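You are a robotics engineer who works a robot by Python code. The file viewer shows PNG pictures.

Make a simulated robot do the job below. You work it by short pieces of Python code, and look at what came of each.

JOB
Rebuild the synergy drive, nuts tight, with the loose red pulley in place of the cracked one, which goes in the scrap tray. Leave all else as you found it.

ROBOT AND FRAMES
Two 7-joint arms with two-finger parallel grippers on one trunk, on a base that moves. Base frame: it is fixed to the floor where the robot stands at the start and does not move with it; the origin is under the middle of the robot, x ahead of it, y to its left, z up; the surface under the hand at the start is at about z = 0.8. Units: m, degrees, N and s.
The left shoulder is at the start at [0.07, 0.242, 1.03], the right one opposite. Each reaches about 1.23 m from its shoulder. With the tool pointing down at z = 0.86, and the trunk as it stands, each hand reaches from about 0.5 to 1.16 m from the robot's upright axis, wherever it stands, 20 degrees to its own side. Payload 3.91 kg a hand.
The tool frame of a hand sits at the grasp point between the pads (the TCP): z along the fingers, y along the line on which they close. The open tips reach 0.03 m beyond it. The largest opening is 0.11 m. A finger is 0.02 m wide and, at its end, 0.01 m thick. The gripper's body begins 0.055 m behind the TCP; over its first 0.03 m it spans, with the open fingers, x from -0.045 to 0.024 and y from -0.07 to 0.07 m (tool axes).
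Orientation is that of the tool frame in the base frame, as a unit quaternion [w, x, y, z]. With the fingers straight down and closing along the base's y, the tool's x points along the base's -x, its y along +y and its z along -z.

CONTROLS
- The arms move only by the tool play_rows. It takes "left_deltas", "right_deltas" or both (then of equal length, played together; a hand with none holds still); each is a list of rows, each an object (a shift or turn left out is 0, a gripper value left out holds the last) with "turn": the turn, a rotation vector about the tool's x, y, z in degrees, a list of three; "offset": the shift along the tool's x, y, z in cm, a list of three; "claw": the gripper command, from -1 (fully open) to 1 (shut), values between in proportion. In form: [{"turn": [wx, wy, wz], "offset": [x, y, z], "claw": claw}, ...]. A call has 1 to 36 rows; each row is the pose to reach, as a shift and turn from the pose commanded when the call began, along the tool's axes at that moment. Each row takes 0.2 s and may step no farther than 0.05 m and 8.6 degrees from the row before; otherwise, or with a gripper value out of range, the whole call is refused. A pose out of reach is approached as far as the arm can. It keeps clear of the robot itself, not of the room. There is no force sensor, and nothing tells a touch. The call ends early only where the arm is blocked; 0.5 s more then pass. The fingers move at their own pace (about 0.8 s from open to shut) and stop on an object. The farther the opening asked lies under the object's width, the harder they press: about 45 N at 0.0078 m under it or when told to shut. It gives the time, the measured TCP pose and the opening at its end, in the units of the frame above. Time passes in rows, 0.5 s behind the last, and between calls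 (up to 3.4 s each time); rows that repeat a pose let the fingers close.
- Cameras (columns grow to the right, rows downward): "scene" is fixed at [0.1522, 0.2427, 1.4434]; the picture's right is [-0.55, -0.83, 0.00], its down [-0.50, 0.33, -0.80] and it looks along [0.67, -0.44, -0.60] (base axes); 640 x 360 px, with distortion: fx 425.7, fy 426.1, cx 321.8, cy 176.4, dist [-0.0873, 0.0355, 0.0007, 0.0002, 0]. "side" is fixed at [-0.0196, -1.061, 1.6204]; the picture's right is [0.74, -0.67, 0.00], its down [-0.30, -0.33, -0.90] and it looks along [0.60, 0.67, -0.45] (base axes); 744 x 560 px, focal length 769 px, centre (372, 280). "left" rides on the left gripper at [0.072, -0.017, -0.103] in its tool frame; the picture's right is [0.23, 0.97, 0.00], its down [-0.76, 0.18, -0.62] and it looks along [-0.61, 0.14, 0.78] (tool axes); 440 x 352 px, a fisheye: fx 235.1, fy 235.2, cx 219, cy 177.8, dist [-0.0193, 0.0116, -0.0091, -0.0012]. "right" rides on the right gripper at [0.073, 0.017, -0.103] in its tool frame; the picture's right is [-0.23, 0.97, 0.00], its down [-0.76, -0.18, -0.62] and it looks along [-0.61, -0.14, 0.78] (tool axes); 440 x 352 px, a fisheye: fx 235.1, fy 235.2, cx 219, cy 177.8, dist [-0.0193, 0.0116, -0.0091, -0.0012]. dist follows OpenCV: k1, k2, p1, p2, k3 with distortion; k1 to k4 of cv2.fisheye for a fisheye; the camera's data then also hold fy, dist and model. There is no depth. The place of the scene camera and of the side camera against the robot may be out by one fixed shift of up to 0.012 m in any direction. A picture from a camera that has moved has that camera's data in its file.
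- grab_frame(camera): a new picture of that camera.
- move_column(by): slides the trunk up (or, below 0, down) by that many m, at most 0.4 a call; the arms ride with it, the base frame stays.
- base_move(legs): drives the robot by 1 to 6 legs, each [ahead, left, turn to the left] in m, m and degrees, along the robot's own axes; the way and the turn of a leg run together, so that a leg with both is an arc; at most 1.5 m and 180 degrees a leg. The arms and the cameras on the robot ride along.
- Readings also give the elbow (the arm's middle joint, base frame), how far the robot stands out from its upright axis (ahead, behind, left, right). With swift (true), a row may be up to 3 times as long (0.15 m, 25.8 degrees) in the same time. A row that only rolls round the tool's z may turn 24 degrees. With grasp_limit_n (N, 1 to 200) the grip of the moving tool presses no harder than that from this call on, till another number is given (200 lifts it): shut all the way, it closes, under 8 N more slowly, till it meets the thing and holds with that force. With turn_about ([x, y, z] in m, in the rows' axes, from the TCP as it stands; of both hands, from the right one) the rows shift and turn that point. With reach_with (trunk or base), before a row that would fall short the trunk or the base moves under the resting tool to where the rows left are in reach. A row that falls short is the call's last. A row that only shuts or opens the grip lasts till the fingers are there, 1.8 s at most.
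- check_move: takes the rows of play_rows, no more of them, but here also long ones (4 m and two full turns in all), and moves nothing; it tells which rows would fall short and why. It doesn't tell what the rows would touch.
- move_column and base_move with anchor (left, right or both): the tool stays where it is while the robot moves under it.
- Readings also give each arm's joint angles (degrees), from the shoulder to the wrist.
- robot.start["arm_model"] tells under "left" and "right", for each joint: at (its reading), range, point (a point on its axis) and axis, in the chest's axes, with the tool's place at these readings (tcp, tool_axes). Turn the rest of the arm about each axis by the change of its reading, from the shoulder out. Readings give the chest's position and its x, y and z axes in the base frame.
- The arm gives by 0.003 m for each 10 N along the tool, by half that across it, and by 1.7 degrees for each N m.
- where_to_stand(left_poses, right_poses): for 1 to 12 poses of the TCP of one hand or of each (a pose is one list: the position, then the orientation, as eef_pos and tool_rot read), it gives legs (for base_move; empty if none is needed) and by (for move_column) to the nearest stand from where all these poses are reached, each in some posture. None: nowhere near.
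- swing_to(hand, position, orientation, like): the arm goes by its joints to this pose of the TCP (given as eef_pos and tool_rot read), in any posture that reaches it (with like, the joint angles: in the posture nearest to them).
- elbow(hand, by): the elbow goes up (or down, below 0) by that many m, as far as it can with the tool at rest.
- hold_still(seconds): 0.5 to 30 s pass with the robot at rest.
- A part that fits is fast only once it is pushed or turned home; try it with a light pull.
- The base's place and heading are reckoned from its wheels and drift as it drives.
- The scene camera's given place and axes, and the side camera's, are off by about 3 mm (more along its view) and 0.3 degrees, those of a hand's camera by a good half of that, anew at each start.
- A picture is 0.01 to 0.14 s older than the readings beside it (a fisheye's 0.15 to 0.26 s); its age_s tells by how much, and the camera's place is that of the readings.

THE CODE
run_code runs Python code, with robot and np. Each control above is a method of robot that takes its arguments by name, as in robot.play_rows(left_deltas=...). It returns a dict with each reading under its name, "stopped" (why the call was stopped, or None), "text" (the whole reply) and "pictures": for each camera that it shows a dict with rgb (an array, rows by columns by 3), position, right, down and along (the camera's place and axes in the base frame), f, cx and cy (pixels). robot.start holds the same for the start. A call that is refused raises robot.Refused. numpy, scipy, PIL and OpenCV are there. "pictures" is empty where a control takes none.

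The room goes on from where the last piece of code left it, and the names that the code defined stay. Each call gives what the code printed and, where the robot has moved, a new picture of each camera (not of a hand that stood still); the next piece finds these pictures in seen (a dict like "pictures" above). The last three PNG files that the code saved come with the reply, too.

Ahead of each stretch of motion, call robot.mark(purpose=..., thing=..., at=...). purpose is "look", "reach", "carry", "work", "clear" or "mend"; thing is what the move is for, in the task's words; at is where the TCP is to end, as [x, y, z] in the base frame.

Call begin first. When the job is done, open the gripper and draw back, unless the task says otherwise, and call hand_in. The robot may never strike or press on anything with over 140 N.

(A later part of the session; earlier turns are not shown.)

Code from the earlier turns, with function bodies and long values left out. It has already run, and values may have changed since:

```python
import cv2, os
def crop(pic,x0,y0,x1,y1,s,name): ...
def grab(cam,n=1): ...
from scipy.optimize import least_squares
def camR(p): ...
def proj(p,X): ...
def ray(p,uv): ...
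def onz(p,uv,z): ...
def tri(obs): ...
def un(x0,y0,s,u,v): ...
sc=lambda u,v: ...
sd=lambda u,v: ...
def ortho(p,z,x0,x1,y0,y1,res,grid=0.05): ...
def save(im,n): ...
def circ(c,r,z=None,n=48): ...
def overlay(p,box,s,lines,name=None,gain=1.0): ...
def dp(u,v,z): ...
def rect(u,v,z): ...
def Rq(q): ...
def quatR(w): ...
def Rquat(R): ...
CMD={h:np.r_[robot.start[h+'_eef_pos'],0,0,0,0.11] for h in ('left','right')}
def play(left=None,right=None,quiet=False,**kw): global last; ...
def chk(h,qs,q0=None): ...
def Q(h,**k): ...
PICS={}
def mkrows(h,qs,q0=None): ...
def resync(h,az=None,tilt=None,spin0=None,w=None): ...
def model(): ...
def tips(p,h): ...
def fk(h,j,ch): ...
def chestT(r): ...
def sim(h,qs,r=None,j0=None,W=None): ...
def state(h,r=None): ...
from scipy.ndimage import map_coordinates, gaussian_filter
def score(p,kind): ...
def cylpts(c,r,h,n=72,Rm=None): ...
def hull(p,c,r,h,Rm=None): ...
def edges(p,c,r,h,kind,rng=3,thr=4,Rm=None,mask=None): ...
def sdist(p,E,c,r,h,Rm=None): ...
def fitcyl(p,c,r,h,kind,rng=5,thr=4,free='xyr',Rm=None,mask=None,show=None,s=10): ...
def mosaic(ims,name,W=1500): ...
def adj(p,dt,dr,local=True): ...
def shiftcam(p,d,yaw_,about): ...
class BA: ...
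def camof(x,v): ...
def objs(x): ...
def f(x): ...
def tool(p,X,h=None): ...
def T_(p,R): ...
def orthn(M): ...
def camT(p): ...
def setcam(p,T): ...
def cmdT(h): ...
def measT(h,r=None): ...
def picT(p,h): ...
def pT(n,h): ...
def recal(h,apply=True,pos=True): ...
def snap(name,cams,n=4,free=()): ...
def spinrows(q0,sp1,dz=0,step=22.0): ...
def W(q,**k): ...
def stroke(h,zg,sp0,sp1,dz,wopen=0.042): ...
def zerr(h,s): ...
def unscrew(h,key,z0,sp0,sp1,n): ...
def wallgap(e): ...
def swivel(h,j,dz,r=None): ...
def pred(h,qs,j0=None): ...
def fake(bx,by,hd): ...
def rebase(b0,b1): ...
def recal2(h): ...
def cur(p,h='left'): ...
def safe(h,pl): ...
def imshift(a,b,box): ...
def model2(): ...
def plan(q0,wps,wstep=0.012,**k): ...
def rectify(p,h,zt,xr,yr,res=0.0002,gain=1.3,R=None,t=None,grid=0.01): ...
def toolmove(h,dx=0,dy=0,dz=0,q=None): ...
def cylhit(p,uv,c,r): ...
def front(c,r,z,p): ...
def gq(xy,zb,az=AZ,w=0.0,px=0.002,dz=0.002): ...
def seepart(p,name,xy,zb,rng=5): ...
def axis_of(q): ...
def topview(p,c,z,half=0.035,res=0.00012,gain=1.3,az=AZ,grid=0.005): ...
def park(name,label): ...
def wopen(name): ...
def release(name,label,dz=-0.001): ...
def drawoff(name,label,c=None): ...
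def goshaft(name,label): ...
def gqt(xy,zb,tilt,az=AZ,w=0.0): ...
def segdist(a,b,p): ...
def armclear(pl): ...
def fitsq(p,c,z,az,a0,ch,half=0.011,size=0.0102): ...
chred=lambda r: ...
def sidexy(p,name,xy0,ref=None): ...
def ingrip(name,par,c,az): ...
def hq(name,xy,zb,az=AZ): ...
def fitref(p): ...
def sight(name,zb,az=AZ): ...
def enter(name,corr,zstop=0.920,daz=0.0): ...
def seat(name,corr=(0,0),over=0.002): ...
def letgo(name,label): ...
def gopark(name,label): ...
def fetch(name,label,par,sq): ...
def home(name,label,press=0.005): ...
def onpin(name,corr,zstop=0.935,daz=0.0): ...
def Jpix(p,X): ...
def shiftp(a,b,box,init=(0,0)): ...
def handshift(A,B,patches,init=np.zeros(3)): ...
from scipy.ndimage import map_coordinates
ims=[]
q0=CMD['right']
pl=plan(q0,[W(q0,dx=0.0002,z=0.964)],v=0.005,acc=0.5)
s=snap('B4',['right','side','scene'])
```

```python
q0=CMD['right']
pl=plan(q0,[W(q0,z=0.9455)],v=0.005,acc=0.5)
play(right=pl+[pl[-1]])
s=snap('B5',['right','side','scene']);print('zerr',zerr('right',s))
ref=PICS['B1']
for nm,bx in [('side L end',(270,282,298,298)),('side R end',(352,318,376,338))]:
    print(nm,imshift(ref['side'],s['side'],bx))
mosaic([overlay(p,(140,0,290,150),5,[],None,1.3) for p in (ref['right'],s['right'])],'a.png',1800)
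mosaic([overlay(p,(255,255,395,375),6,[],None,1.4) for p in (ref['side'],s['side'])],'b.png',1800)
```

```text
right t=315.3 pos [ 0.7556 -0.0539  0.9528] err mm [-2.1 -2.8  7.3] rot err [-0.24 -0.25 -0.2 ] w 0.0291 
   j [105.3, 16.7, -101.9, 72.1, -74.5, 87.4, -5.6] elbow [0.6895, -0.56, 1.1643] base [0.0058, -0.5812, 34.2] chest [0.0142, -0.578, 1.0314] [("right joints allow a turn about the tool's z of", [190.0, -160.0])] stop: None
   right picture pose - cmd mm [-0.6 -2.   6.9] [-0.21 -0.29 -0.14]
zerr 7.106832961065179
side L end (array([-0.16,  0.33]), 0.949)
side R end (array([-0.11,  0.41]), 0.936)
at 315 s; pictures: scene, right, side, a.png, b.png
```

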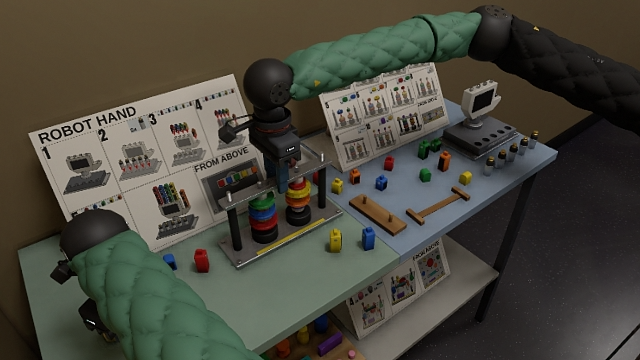

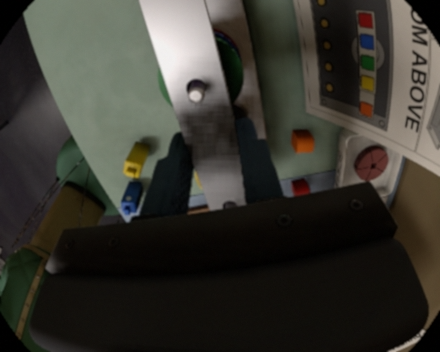

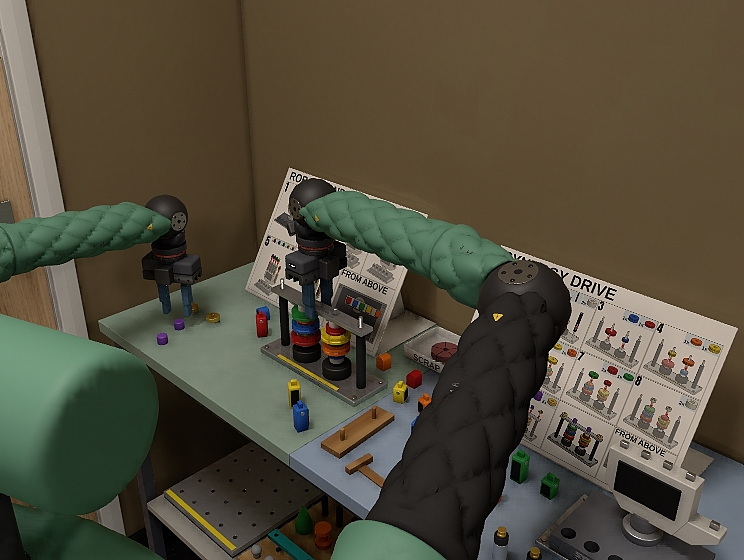

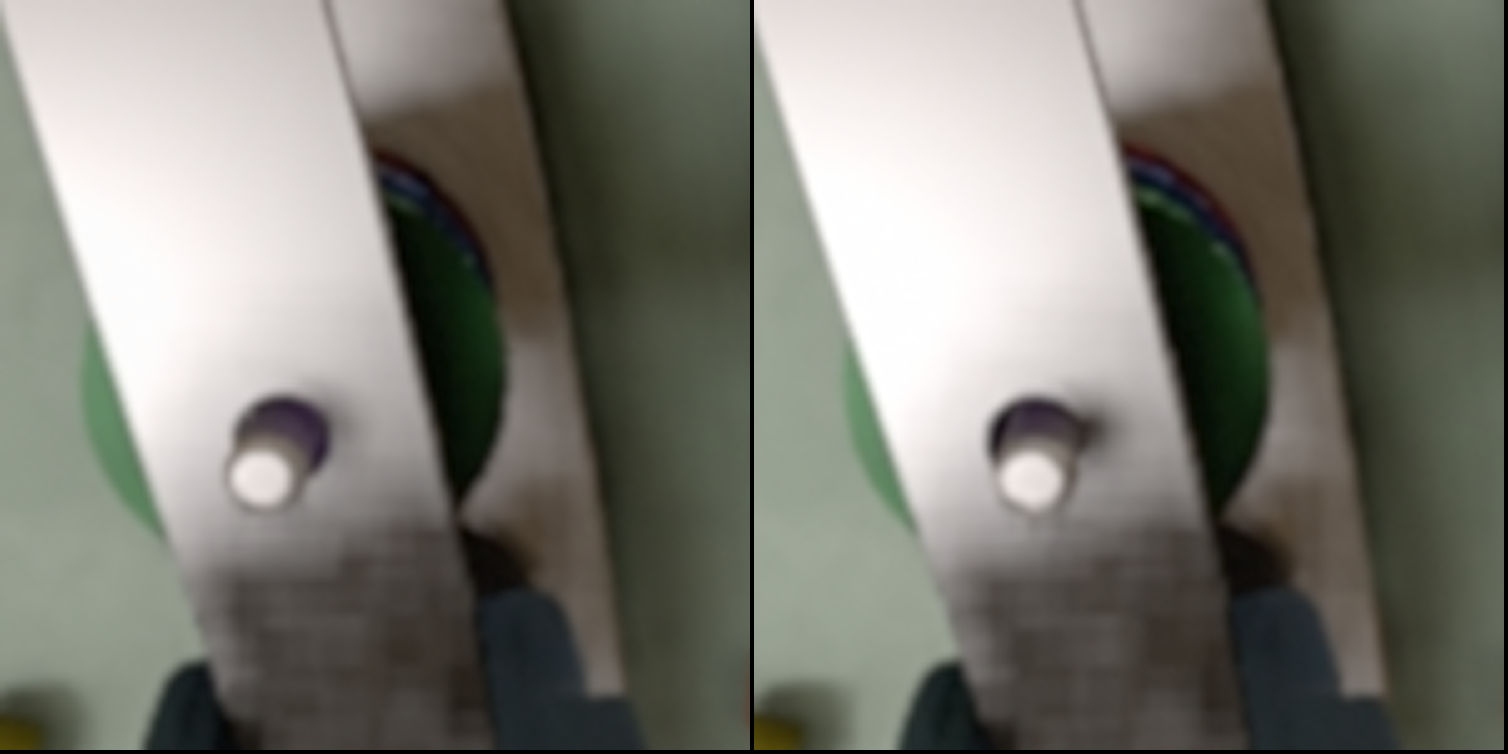

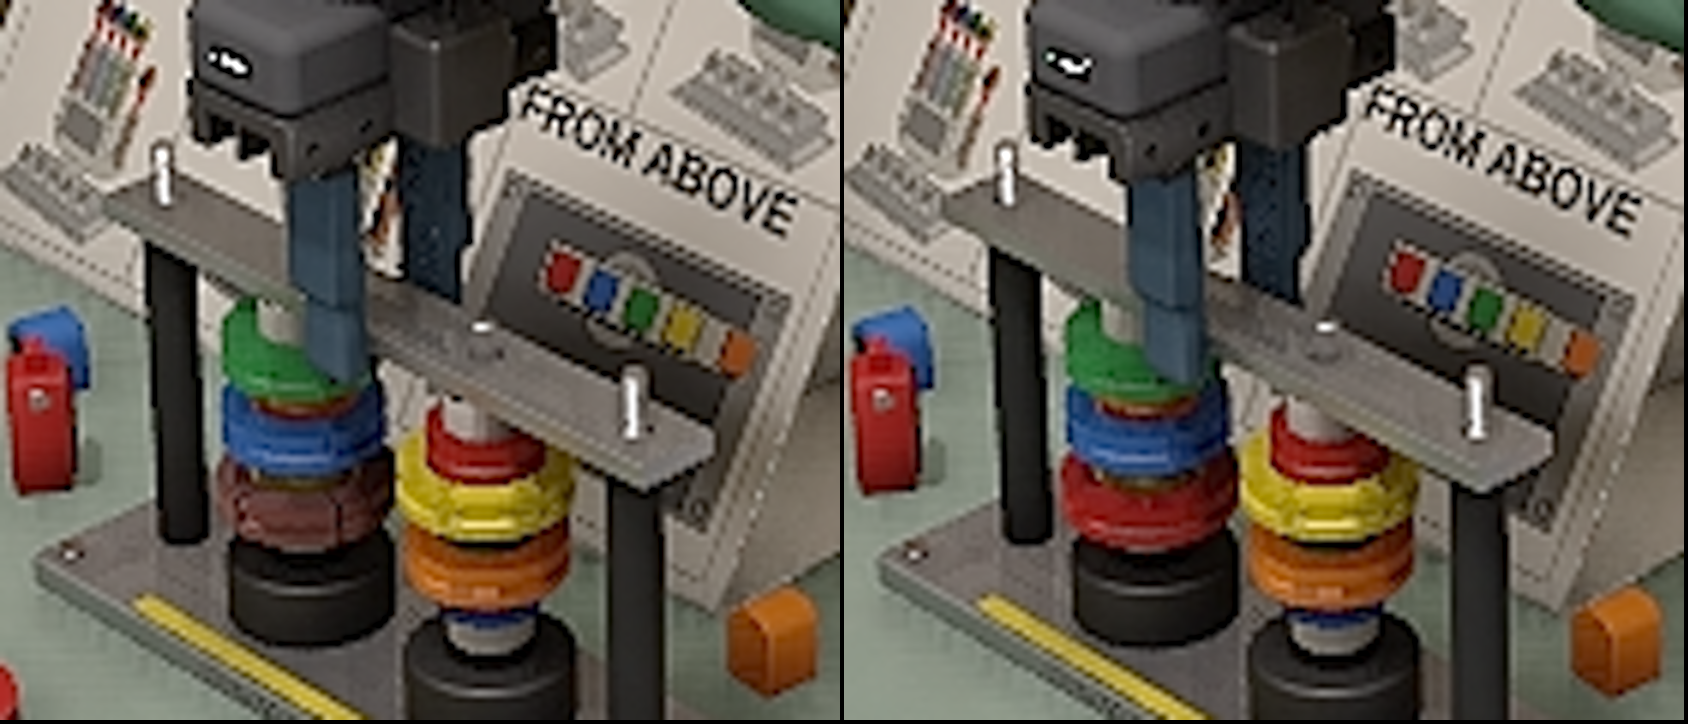

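```python
q0=Q('right',z=0.9495)
qe=np.array([0.75,-0.50,1.10,0,0,-86.4,0.05])
robot.mark(purpose='clear',thing='bridge on the posts',at=list(qe[:3]))
q1=W(q0,w=0.05)
rows=[q0,q1]+plan(q1,[W(q1,z=1.03),qe],v=[0.022,0.04],blend=0.025)
play(right=rows)
s=snap('B6',['side','scene'])
mosaic([overlay(s['side'],(255,255,395,375),6,[],None,1.4),overlay(s['scene'],(210,135,350,275),5,[],None,1.4)],'b.png',1800)
# cap fits in the reference pictures
for k in ('capL0','capL1','capR0','capR1'):
    p=PICS[k]['left'];c=p['left_p']+p['left_R']@[0,0,0.018]
    par,E,m,im=fitcyl(p,c,0.0102,0.0165,'purple',rng=6,free='xy');print(k,np.round(tool(p,par[:3])*1000,2),round(m,2))
for k in ('parkCL','parkCL2','parkCR','parkCR2'):
    p=PICS[k]['left'];print(k,np.round(p['left_cmd'],4),p['left_w'],np.round((p['left_meas'][:3,3]-p['left_p'])*1000,1),np.round((p['pic_T'][:3,3]-p['left_p'])*1000,1))
```

```text
right t=320.3 pos [ 0.7497 -0.5042  1.1023] err mm [-0.3 -4.2  2.3] rot err [ 0.08 -0.08 -0.2 ] w 0.0499 
   j [122.0, 62.0, -99.0, 111.6, -69.3, 101.9, -8.6] elbow [0.6596, -0.9888, 1.1767] base [0.0058, -0.5812, 34.2] chest [0.0133, -0.5812, 1.0313] [("right joints allow a turn about the tool's z of", [180.0, -160.0])] stop: None
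capL0 [-0.26 -0.26 18.  ] 0.2
capL1 [-0.24  0.08 18.  ] 0.19
capR0 [ 3.08  0.07 18.  ] 0.29
capR1 [ 2.86  0.13 18.  ] 0.2
parkCL [  0.635    0.275    0.8358   0.       0.     214.       0.    ] 0.0209 [-0.3 -1.9 -3.4] [-1.7 -2.2 -1.8]
parkCL2 [  0.635    0.275    0.8338   0.       0.     214.       0.    ] 0.0209 [-0.6 -2.9 -1.3] [-1.2 -1.9  0.1]
parkCR [ 0.578   0.245   0.8355  0.      0.     84.      0.    ] 0.0204 [-1.  -1.7 -0.7] [ 0.1 -0.7  0.4]
parkCR2 [ 0.578   0.245   0.8355  0.      0.     84.      0.    ] 0.0204 [-0.9 -1.8 -0.4] [ 0.2 -0.8  0.7]
at 320 s; pictures: scene, right, side, b.png
```

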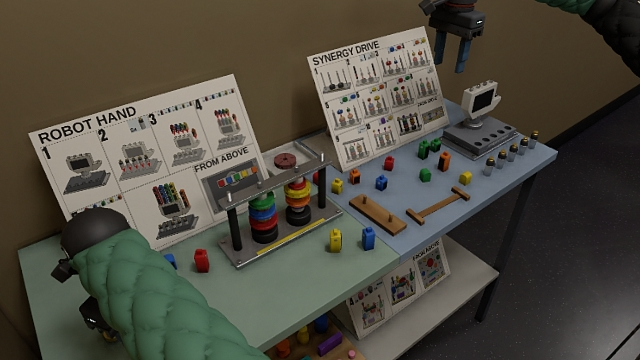

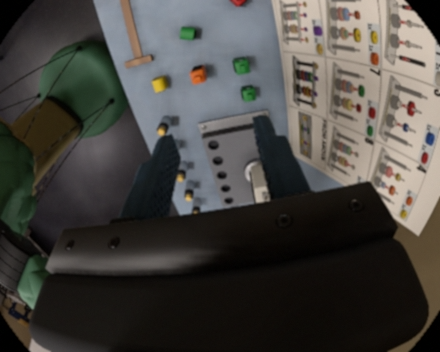

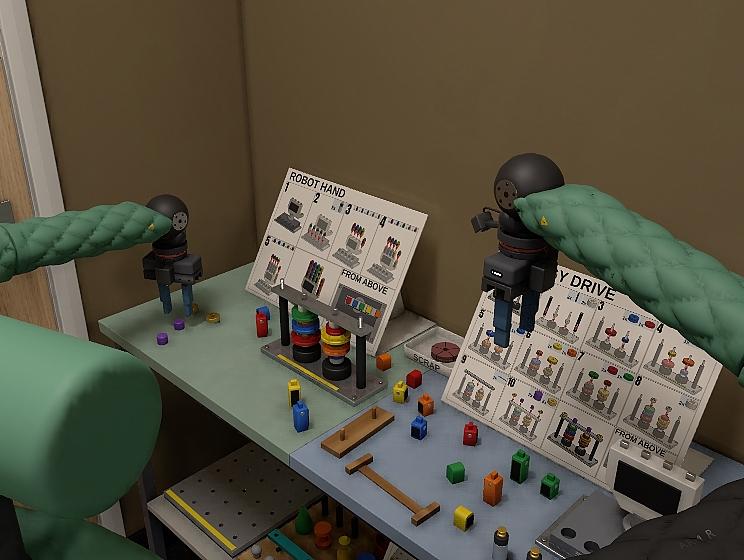

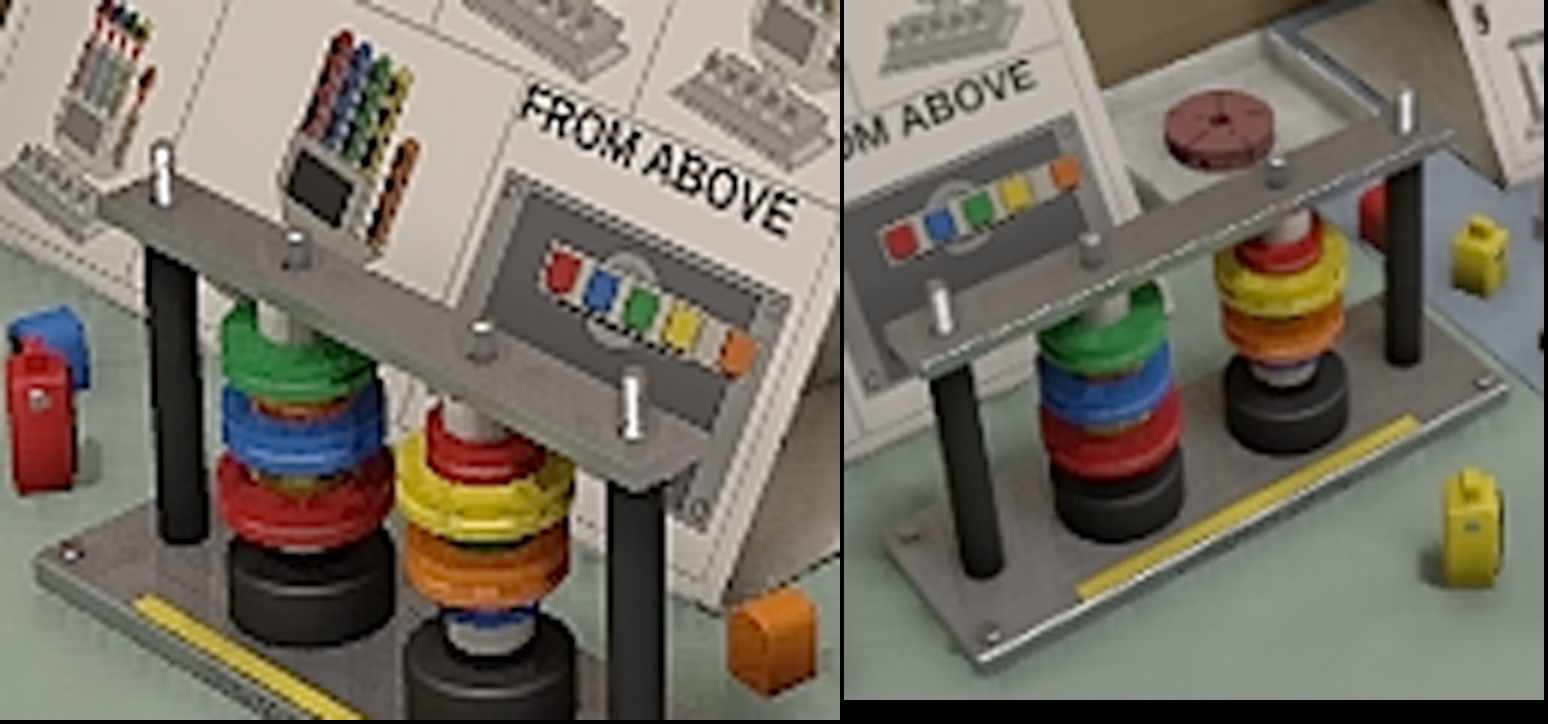

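```python
qg=Q('left',p=[0.633,0.2728,0.834])
robot.mark(purpose='reach',thing='first purple cap on the table',at=list(qg[:3]))
play(left=plan(CMD['left'],[qg],v=0.010)+[W(qg,w=0)])
s=snap('grip2CL',['left'])
def capintool(p,zt=0.018,free='xy'):
    c=p['left_p']+p['left_R']@[0,0,zt]
    par,E,m,im=fitcyl(p,c,0.0102,0.0165,'purple',rng=6,free=free,show=True);t=tool(p,par[:3]);print('   cap in tool',np.round(t*1000,2),'res %.2f'%m);return t,im
t,im=capintool(s['left']);t0,im0=capintool(PICS['capL1']['left'])
capintool(s['left'],free='xyz');capintool(PICS['capL1']['left'],free='xyz')
mosaic([im,im0]+[overlay(p,(165,95,275,215),4,[],None,1.3) for p in (s['left'],PICS['capL1']['left'])],'a.png',1800)
```

```text
left t=322.4 pos [0.6313 0.2701 0.8335] err mm [-1.7 -2.7 -0.5] rot err [ 0.18 -0.19  0.08] w 0.0207 
   j [100.5, 35.5, -110.9, 62.7, -75.9, 80.4, 24.4] elbow [0.1427, 0.1457, 1.1] base [0.0058, -0.5812, 34.2] chest [0.0131, -0.5813, 1.0314] [("left joints allow a turn about the tool's z of", [190.0, -150.0])] stop: None
   left picture pose - cmd mm [-0.6 -1.2  0.2] [ 0.22 -0.09 -0.  ]
   cap in tool [ 1.59  0.01 18.  ] res 0.09
   cap in tool [-0.24  0.08 18.  ] res 0.19
   cap in tool [-0.13  0.28 20.51] res 0.09
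   cap in tool [ 0.53 -0.18 16.7 ] res 0.11
at 322 s; pictures: scene, left, side, a.png
```

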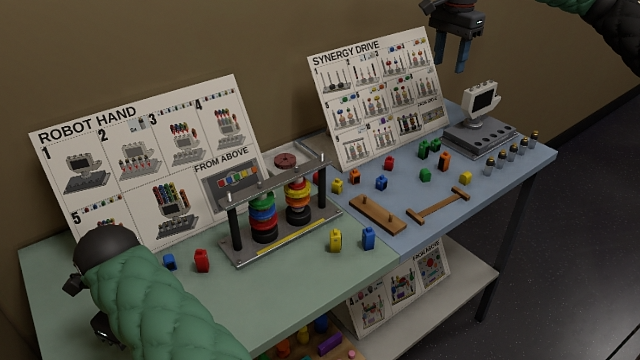

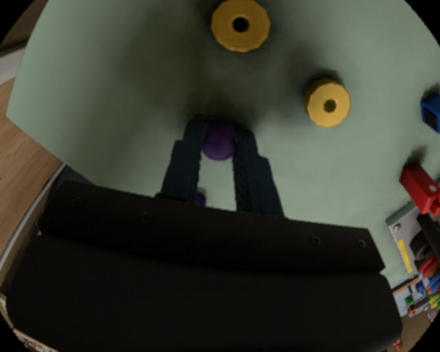

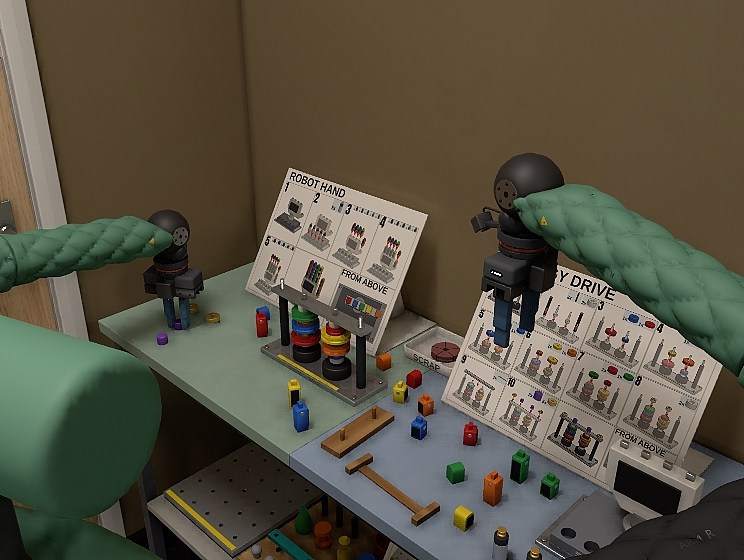

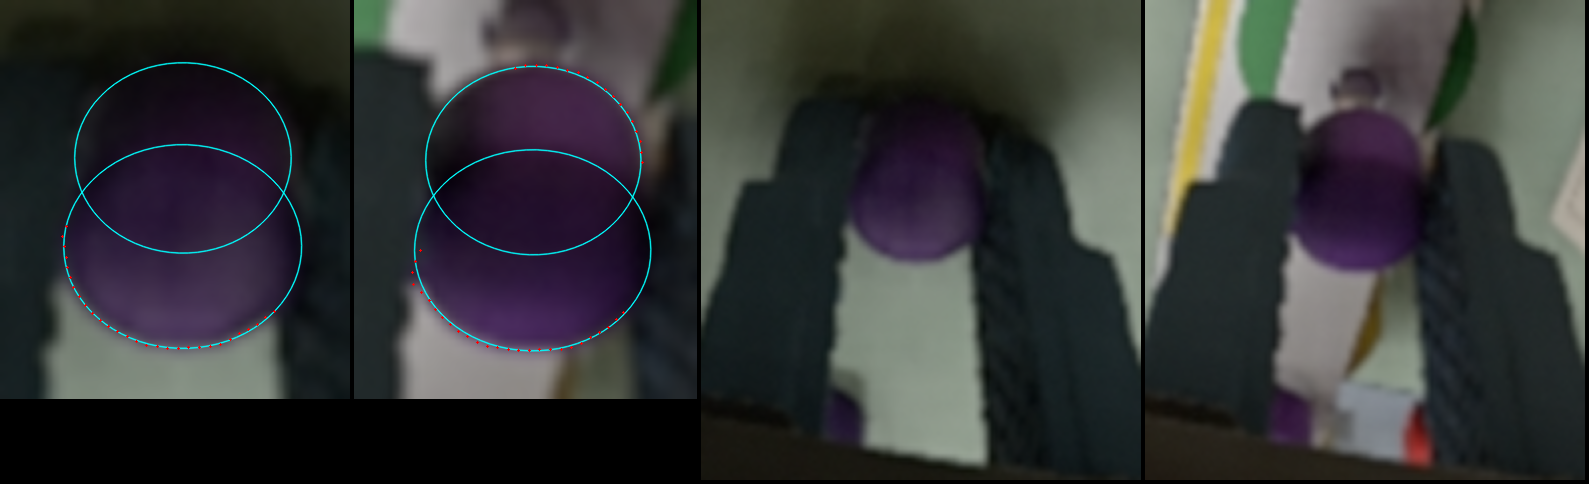

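```python
q0=CMD['left'];qt=np.array([0.7541,-0.01255,1.0055,0,0,274,0])
robot.mark(purpose='carry',thing='first purple cap, onto the left pin',at=[0.7541,-0.01255,0.9755])
pl=plan(q0,[W(q0,dz=0.07),np.array([0.70,0.10,1.02,0,0,252,0]),W(qt,z=1.02),qt],v=[0.027,0.036,0.028,0.006],blend=[0.035,0.05,0.009])
play(left=safe('left',pl+[pl[-1]]*3))
s=snap('sightCL',['left','side','scene']);ref=PICS['capL1']
t,im=capintool(s['left'])
ims=[]
for p in (s['left'],ref['left']):
    im,raw,xs,ys=rectify(p,'left',0.0655,(-0.012,0.034),(-0.023,0.023),res=0.0001,gain=1.2,grid=0.002*2);ims.append(im)
mosaic(ims+[overlay(p,(165,95,275,215),4,[],None,1.3) for p in (s['left'],ref['left'])],'a.png',1850)
mosaic([overlay(p,(275,245,335,315),9,[],None,1.4) for p in (s['side'],ref['side'])],'b.png',1800)
```

```text
rows 19 wall gap 0.213 j7 [ 23. 105.] end j [ 113.   19. -111.   68.  -65.   86.  105.]
left t=326.3 pos [ 0.7551 -0.0152  1.0045] err mm [ 1.  -2.6 -1. ] rot err [ 0.    0.   -0.11] w 0.0207 
   j [112.8, 19.3, -110.5, 69.8, -65.8, 85.8, 105.5] elbow [0.2439, 0.0488, 1.2201] base [0.0058, -0.5812, 34.2] chest [0.0152, -0.5837, 1.0302] [("left joints allow a turn about the tool's z of", [280.0, -70.0])] stop: None
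   left picture pose - cmd mm [-0.7 -1.6 -1.6] [-0.13 -0.07 -0.08]
   cap in tool [ 1.81  0.11 18.  ] res 0.10
at 326 s; pictures: scene, left, side, a.png, b.png
```

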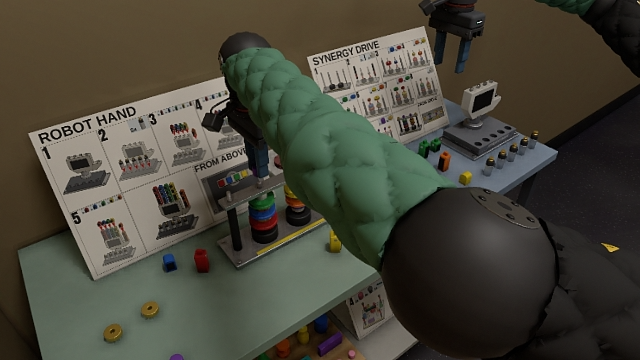

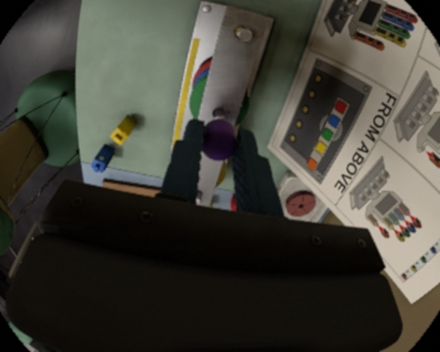

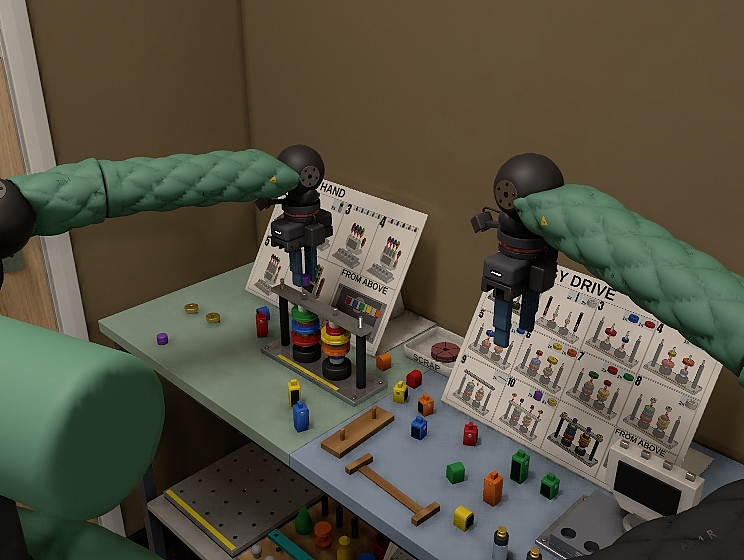

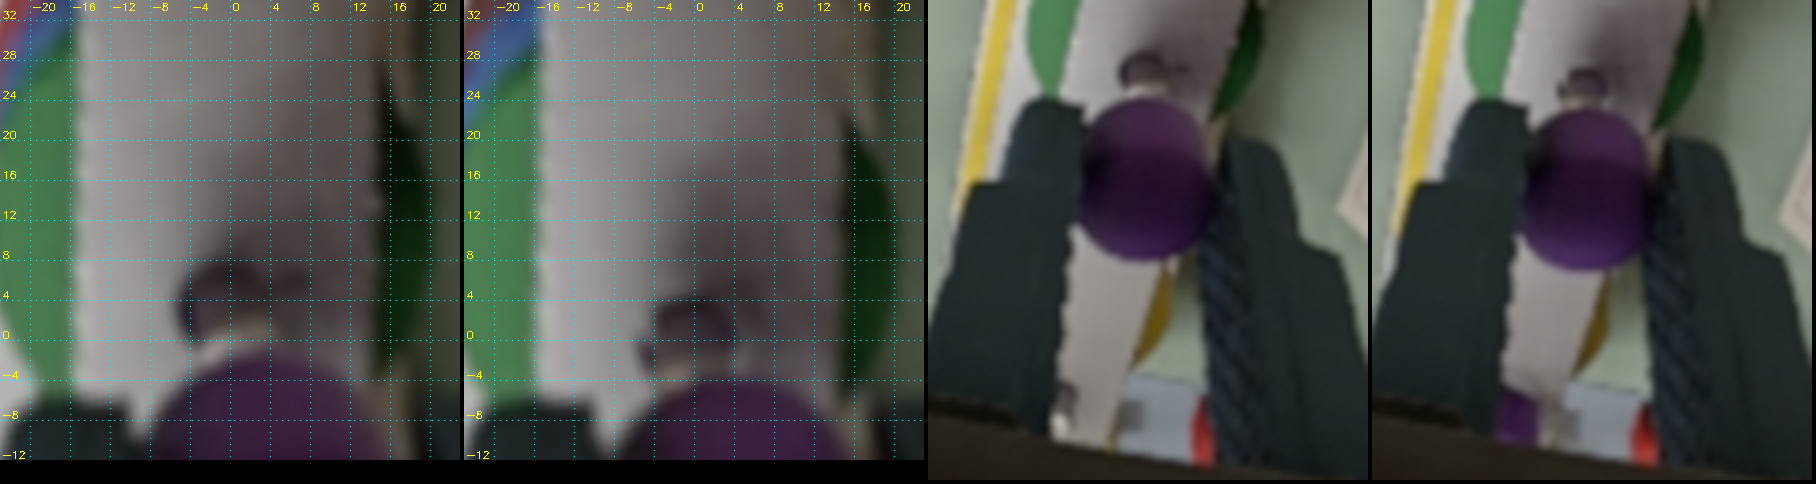

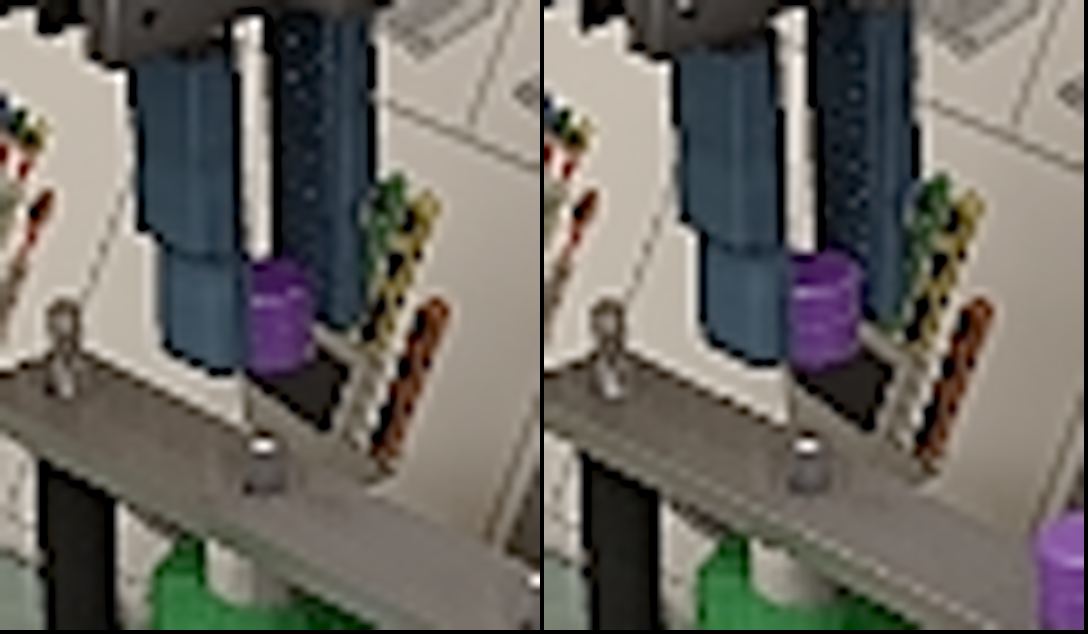

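```python
def pbox(p,X,r=10):
    uv=proj(p,X)[0];return (int(uv[0]-r),int(uv[1]-r),int(uv[0]+r),int(uv[1]+r))
def handshift6(A,B,h,patches,init=np.zeros(3),rotw=0.12,sig=0.15):
    """pose of hand in B relative to A: translation of the TCP (mm) and small rotation (deg)"""
    JJ=[];dd=[];t=A[h][h+'_p']
    for cam,X,box in patches:
        X=np.array(X,float);sg=-1 if cam==h else 1
        if np.isscalar(box): box=pbox(A[cam],X,box)
        J=sg*Jpix(A[cam],X);r=(X-t)*1000*np.pi/180
        Sk=np.array([[0,r[2],-r[1]],[-r[2],0,r[0]],[r[1],-r[0],0]])
        try: d,cc=shiftp(A[cam],B[cam],box,J@init)
        except Exception: print('  fail',cam,box);continue
        print('  ',cam,box,np.round(d,2),round(cc,3))
        if cc>0.85: JJ.append(np.c_[J,J@Sk]);dd.append(d)
    J=np.vstack(JJ)/sig;d=np.hstack(dd)/sig
    Jf=np.r_[J,np.c_[np.zeros((3,3)),np.eye(3)/rotw]];df=np.r_[d,0,0,0]
    o=least_squares(lambda x:Jf@x-df,np.r_[init,0,0,0],loss='soft_l1');x=o.x
    print('   shift mm',np.round(x[:3],2),'rot',np.round(x[3:],2),'sd',np.round(np.sqrt(np.diag(np.linalg.inv(Jf.T@Jf)))[:3],2),'res',np.round((d-J@x)*sig,1));return x
def onplane(p,uv,z):
    o=least_squares(lambda c:proj(p,[c[0],c[1],z])[0]-uv,p['position'][:2]+0.05*np.array(p['along'][:2]));return np.r_[o.x,z]
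pl_=ref['left']
PL=[('left',onplane(pl_,(205,9),0.812),8),('left',onplane(pl_,(124,131),0.83),14),('left',onplane(pl_,(104,160),0.83),14),('left',onplane(pl_,(244,35),0.948),12),
    ('left',onplane(pl_,(204,75),0.90),10),('left',onplane(pl_,(276,148),0.803),8),('side',[0.735,-0.012,0.985],(290,265,301,288)),('side',[0.72,-0.03,1.08],(277,225,320,248))]
x=handshift6(ref,s,'left',PL)
p=ref['left'];print(np.round((p['pic_T'][:3,3]-p['left_p'])*1000,1))
mosaic([overlay(p,(0,0,440,220),2,[np.array([a[1]]) for a in PL if a[0]=='left'],None,1.3) for p in (s['left'],ref['left'])],'a.png',1850)
```

```text
left (197, 0, 213, 16) [ 1.32 -1.48] 0.987
   left (110, 117, 138, 145) [ 1.41 -2.1 ] 0.995
   left (90, 146, 118, 174) [ 1.41 -1.92] 0.996
   left (232, 23, 256, 47) [ 1.8  -2.96] 0.93
   left (194, 65, 214, 85) [ 1.2 -2.2] 0.971
   left (268, 140, 284, 156) [ 0.89 -2.47] 0.996
   side (290, 265, 301, 288) [0.59 0.97] 0.976
   side (277, 225, 320, 248) [0.23 0.92] 0.962
   shift mm [-0.59 -2.03  0.9 ] rot [-0.28  0.06 -0.11] sd [0.11 0.11 0.2 ] res [ 0.1  0.5  0.3 -0.1  0.4 -0.1  0.  -0.1 -0.3  0.4 -0.4 -0.6  0.2  0.9 -0.   1.1]
[ 0.5 -0.4  0.2]
at 326 s; pictures: a.png
```

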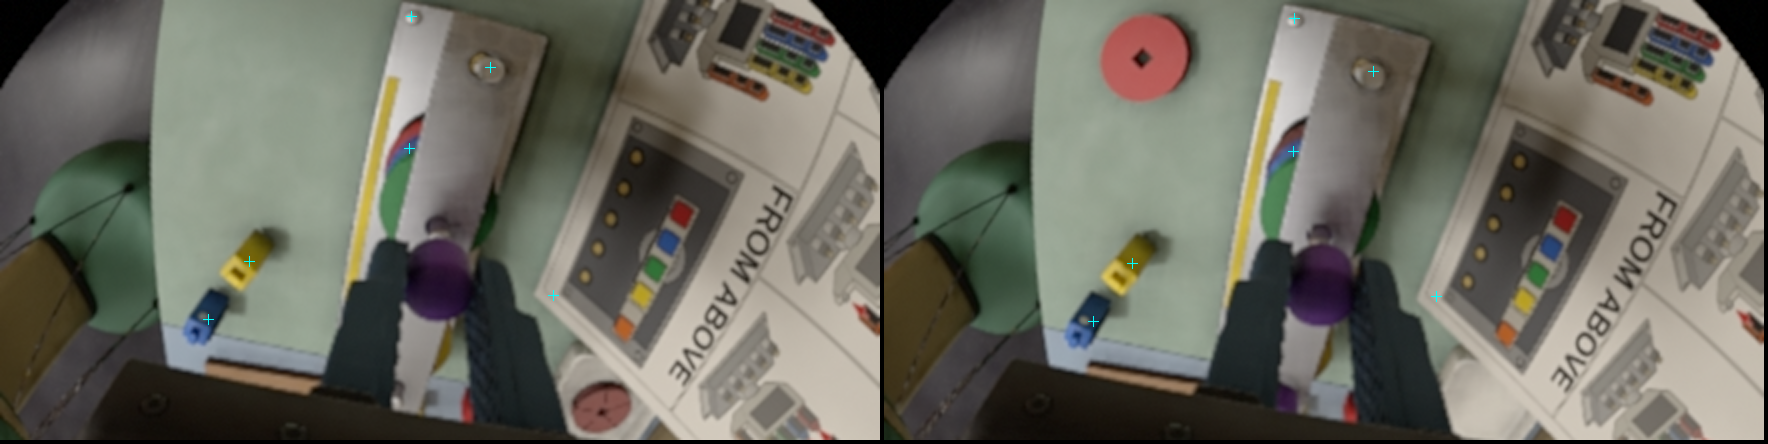

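```python
def pinview(p,zt,c,r=0.0035,half=0.012,res=0.00005,gain=1.4):
    im,raw,xs,ys=rectify(p,'left',zt,(-half,half),(-half,half),res=res,gain=gain,grid=0.002)
    cv2.circle(im,(int((c[1]-ys[0])/res),int((xs[0]-c[0])/res)),int(r/res),(255,255,0),1);return im
ta,_=capintool(s['left'],0.0173);tb,_=capintool(ref['left'],0.0167);tc,_=capintool(PICS['capR1']['left'],0.0167)
capintool(s['left'],free='xyz');capintool(PICS['capR1']['left'],free='xyz')
mosaic([pinview(s['left'],0.056,ta),pinview(ref['left'],0.0565,tb),pinview(PICS['capR1']['left'],0.056,tc)],'a.png',1850)
for k in ('capL0','capL1','capR0','capR1'):
    p=PICS[k]['left'];print(k,np.round((p['pic_T'][:3,3]-p['left_p'])*1000,1),np.round((p['left_meas'][:3,3]-p['left_p'])*1000,1))
```

```text
cap in tool [ 2.21 -0.05 17.3 ] res 0.10
   cap in tool [ 0.53 -0.19 16.7 ] res 0.10
   cap in tool [ 3.58  0.02 16.7 ] res 0.30
   cap in tool [ 1.83  0.1  17.96] res 0.10
   cap in tool [ 2.18  0.27 19.18] res 0.21
capL0 [ 0.2 -1.3  1. ] [ 0.9 -2.9 -1. ]
capL1 [ 0.5 -0.4  0.2] [ 0.2 -1.9  1.2]
capR0 [ 1.1 -1.   0.4] [ 0.3 -1.8 -0.6]
capR1 [ 1.1 -0.9 -0.8] [ 0.3 -2.4 -1.3]
at 326 s; pictures: a.png
```

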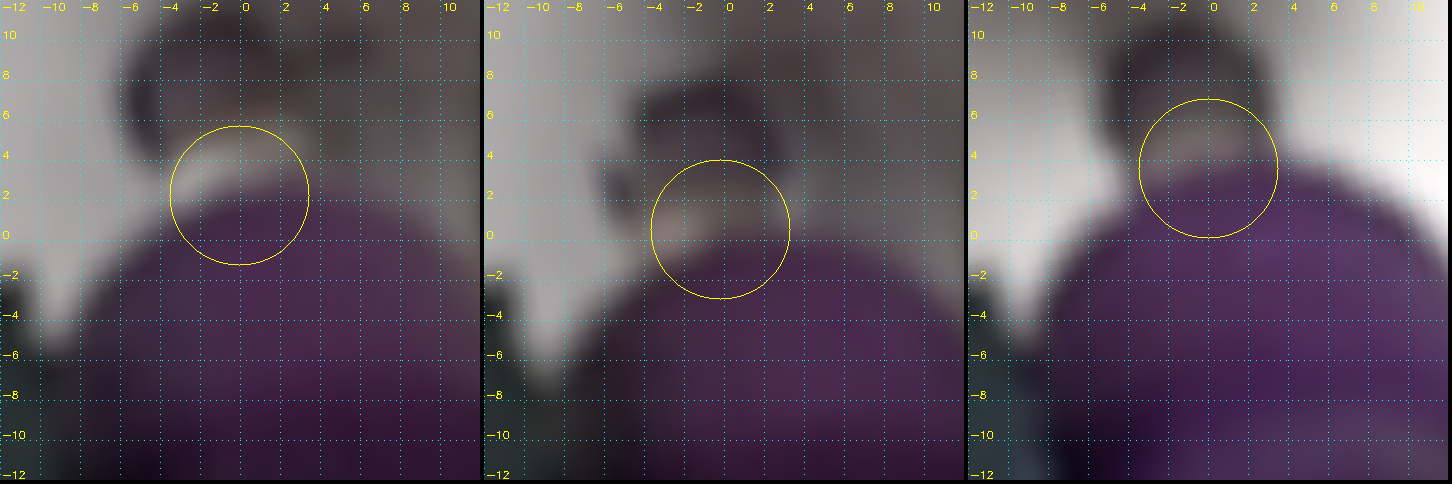

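```python
q0=CMD['left'];q1=W(q0,dx=0.0002,dy=0.0002,z=0.978)
pl=plan(q0,[W(q1,z=0.988),q1],v=[0.008,0.004],blend=0,acc=0.5)
play(left=pl+[pl[-1]])
s=snap('enterCL',['left','side']);print('zerr',zerr('left',s));t,im=capintool(s['left'])
ref=PICS['capL0']
mosaic([overlay(p,(165,95,275,215),4,[],None,1.3) for p in (s['left'],ref['left'])]+[overlay(p,(280,265,330,315),9,[],None,1.4) for p in (s['side'],ref['side'])],'b.png',1850)
```

```text
left t=328.1 pos [ 0.7536 -0.0148  0.9768] err mm [-0.7 -2.5 -1.2] rot err [ 0.    0.   -0.03] w 0.0207 
   j [111.4, 19.6, -110.9, 70.8, -66.8, 84.1, 106.1] elbow [0.2517, 0.0528, 1.2087] base [0.0058, -0.5812, 34.2] chest [0.0153, -0.5834, 1.0301] [("left joints allow a turn about the tool's z of", [280.0, -70.0])] stop: None
   left picture pose - cmd mm [-0.6 -1.6 -0.4] [-0.16 -0.08 -0.01]
zerr -0.7825829312660404
   cap in tool [ 1.86 -0.15 18.  ] res 0.12
at 328 s; pictures: scene, left, side, b.png
```

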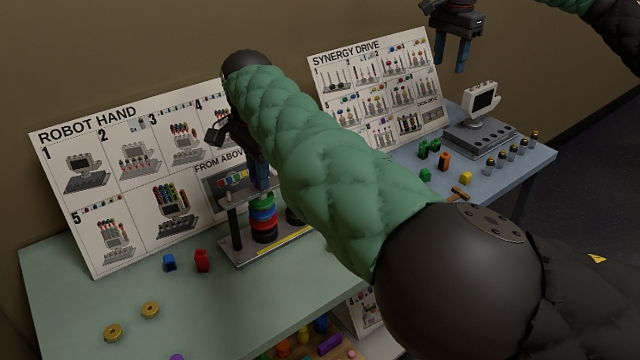

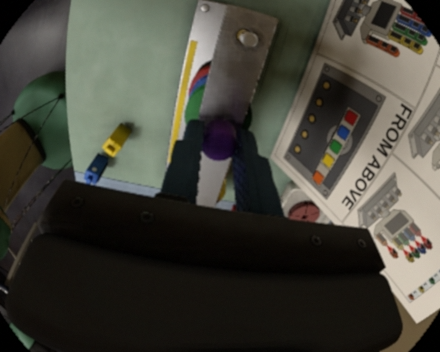

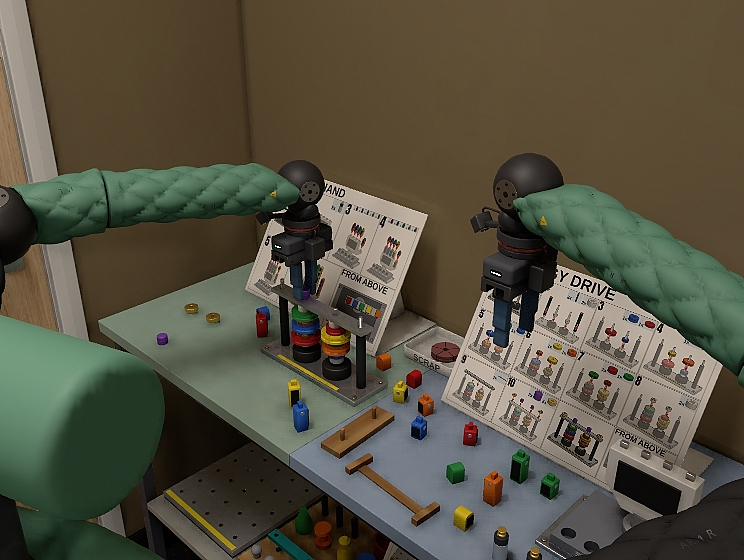

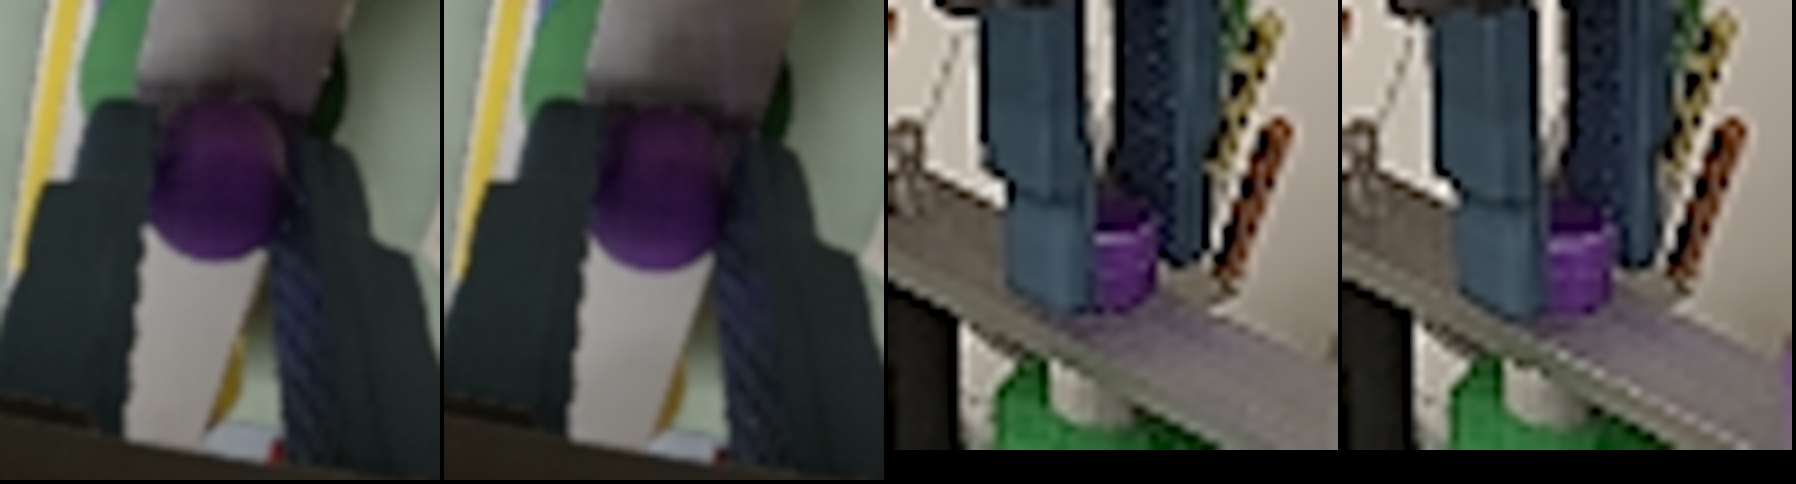

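```python
q0=CMD['left']
robot.mark(purpose='work',thing='first purple cap, press home and try with a light pull',at=[q0[0],q0[1],0.976])
pl=plan(q0,[W(q0,z=0.969)],v=0.004,acc=0.5)
play(left=pl+[pl[-1]])
s=snap('pressCL',['left','side']);print('zerr',zerr('left',s));t,im=capintool(s['left'])
mosaic([overlay(p,(165,95,275,215),4,[],None,1.3) for p in (s['left'],ref['left'])]+[overlay(p,(280,265,330,315),9,[],None,1.4) for p in (s['side'],ref['side'])],'b.png',1850)
```

```text
left t=329.3 pos [ 0.7538 -0.0141  0.9764] err mm [-0.5 -1.7  7.4] rot err [ 0.    0.   -0.11] w 0.0207 
   j [111.1, 19.5, -110.9, 70.4, -66.9, 84.1, 105.9] elbow [0.2495, 0.0489, 1.2063] base [0.0058, -0.5812, 34.2] chest [0.0144, -0.5831, 1.0297] [("left joints allow a turn about the tool's z of", [280.0, -70.0])] stop: None
   left picture pose - cmd mm [ 0.5 -2.1  7.2] [-0.08  0.01 -0.02]
zerr 7.2943783642332445
   cap in tool [ 1.84 -0.14 18.  ] res 0.18
at 329 s; pictures: scene, side, b.png
```

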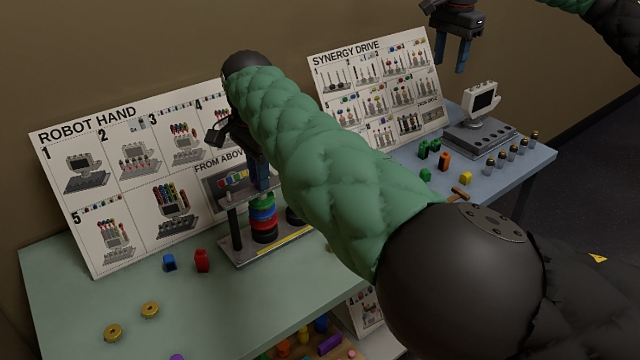

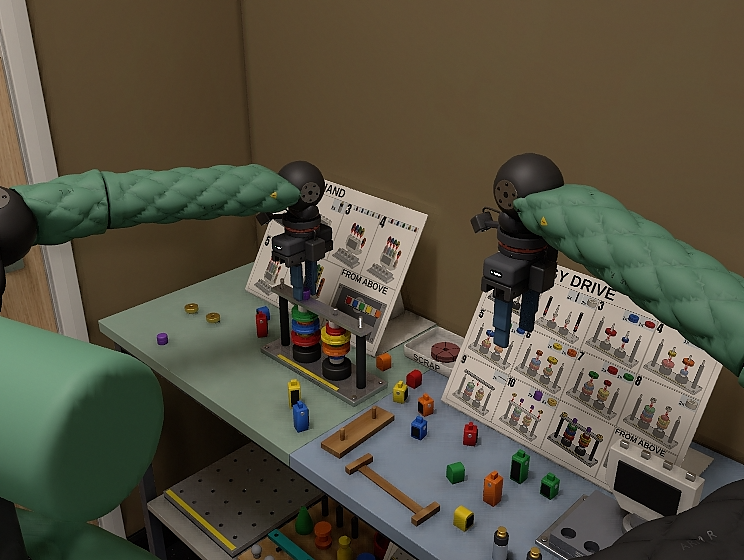

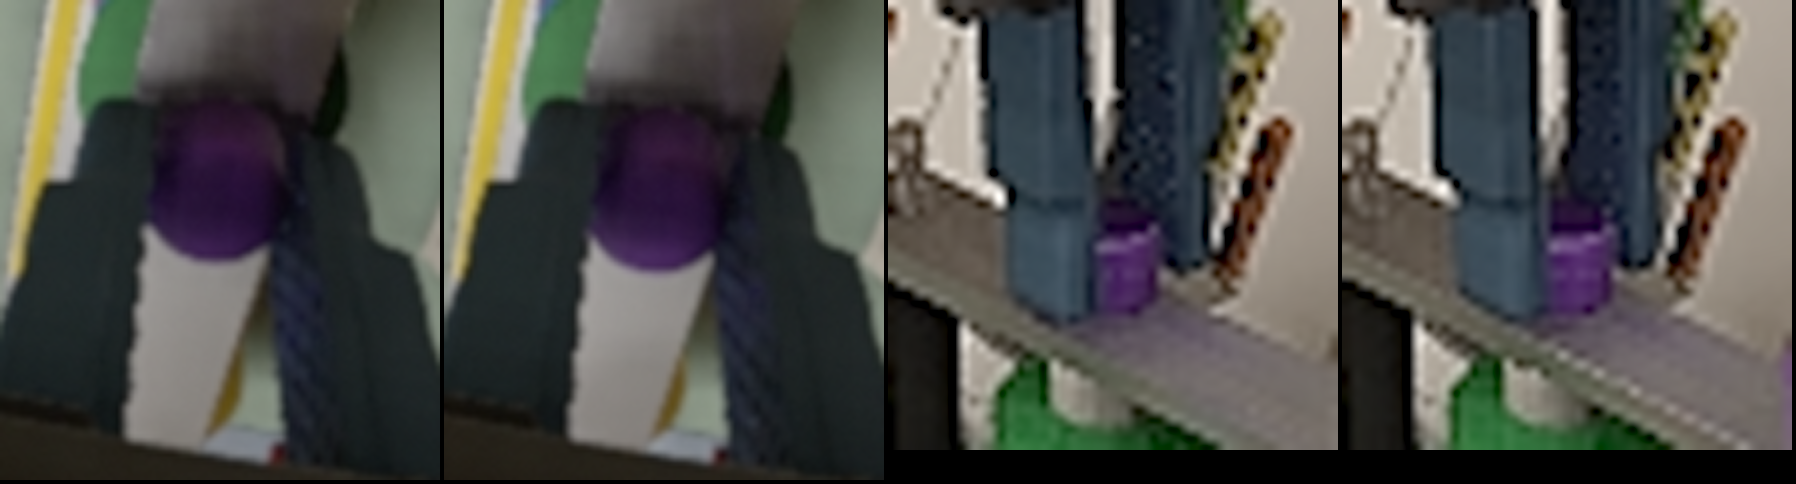

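```python
q0=CMD['left']
pl=plan(q0,[W(q0,z=0.9787)],v=0.004,acc=0.5)
play(left=pl+[pl[-1]])
s=snap('pullCL',['left','side']);print('zerr',zerr('left',s));t,im=capintool(s['left'])
for k in ('enterCL','pullCL','capL0'):
    print(k,'vs pressed: side hand',np.round(shiftp(PICS['pressCL']['side'],PICS[k]['side'],(278,240,320,268))[0],2),'cap',np.round(shiftp(PICS['pressCL']['side'],PICS[k]['side'],(301,285,313,303))[0],2),'left bridge',np.round(shiftp(PICS['pressCL']['left'],PICS[k]['left'],(232,24,264,54))[0],2),np.round(shiftp(PICS['pressCL']['left'],PICS[k]['left'],(290,70,360,170))[0],2))
```

```text
left t=330.6 pos [ 0.754  -0.0139  0.9764] err mm [-0.3 -1.5 -2.3] rot err [-0.34  0.47 -0.19] w 0.0207 
   j [111.1, 19.4, -110.8, 70.3, -66.6, 84.6, 105.7] elbow [0.2488, 0.0524, 1.2044] base [0.0058, -0.5812, 34.2] chest [0.0158, -0.5825, 1.0299] [("left joints allow a turn about the tool's z of", [280.0, -70.0])] stop: None
   left picture pose - cmd mm [-1.3 -0.4 -2.8] [-0.35  0.53 -0.03]
zerr -2.5317256334558835
   cap in tool [ 1.87 -0.2  18.  ] res 0.22
enterCL vs pressed: side hand [-0.22 -0.65] cap [-0.21 -0.49] left bridge [-0.2   0.23] [-0.63 -0.74]
pullCL vs pressed: side hand [ 0.09 -0.46] cap [-0.02 -0.05] left bridge [-0.05 -0.08] [1.11 0.07]
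capL0 vs pressed: side hand [-0.57 -0.09] cap [-0.3  -0.08] left bridge [-0.23  3.07] [-0.32  1.83]
at 331 s; pictures: scene, side
```

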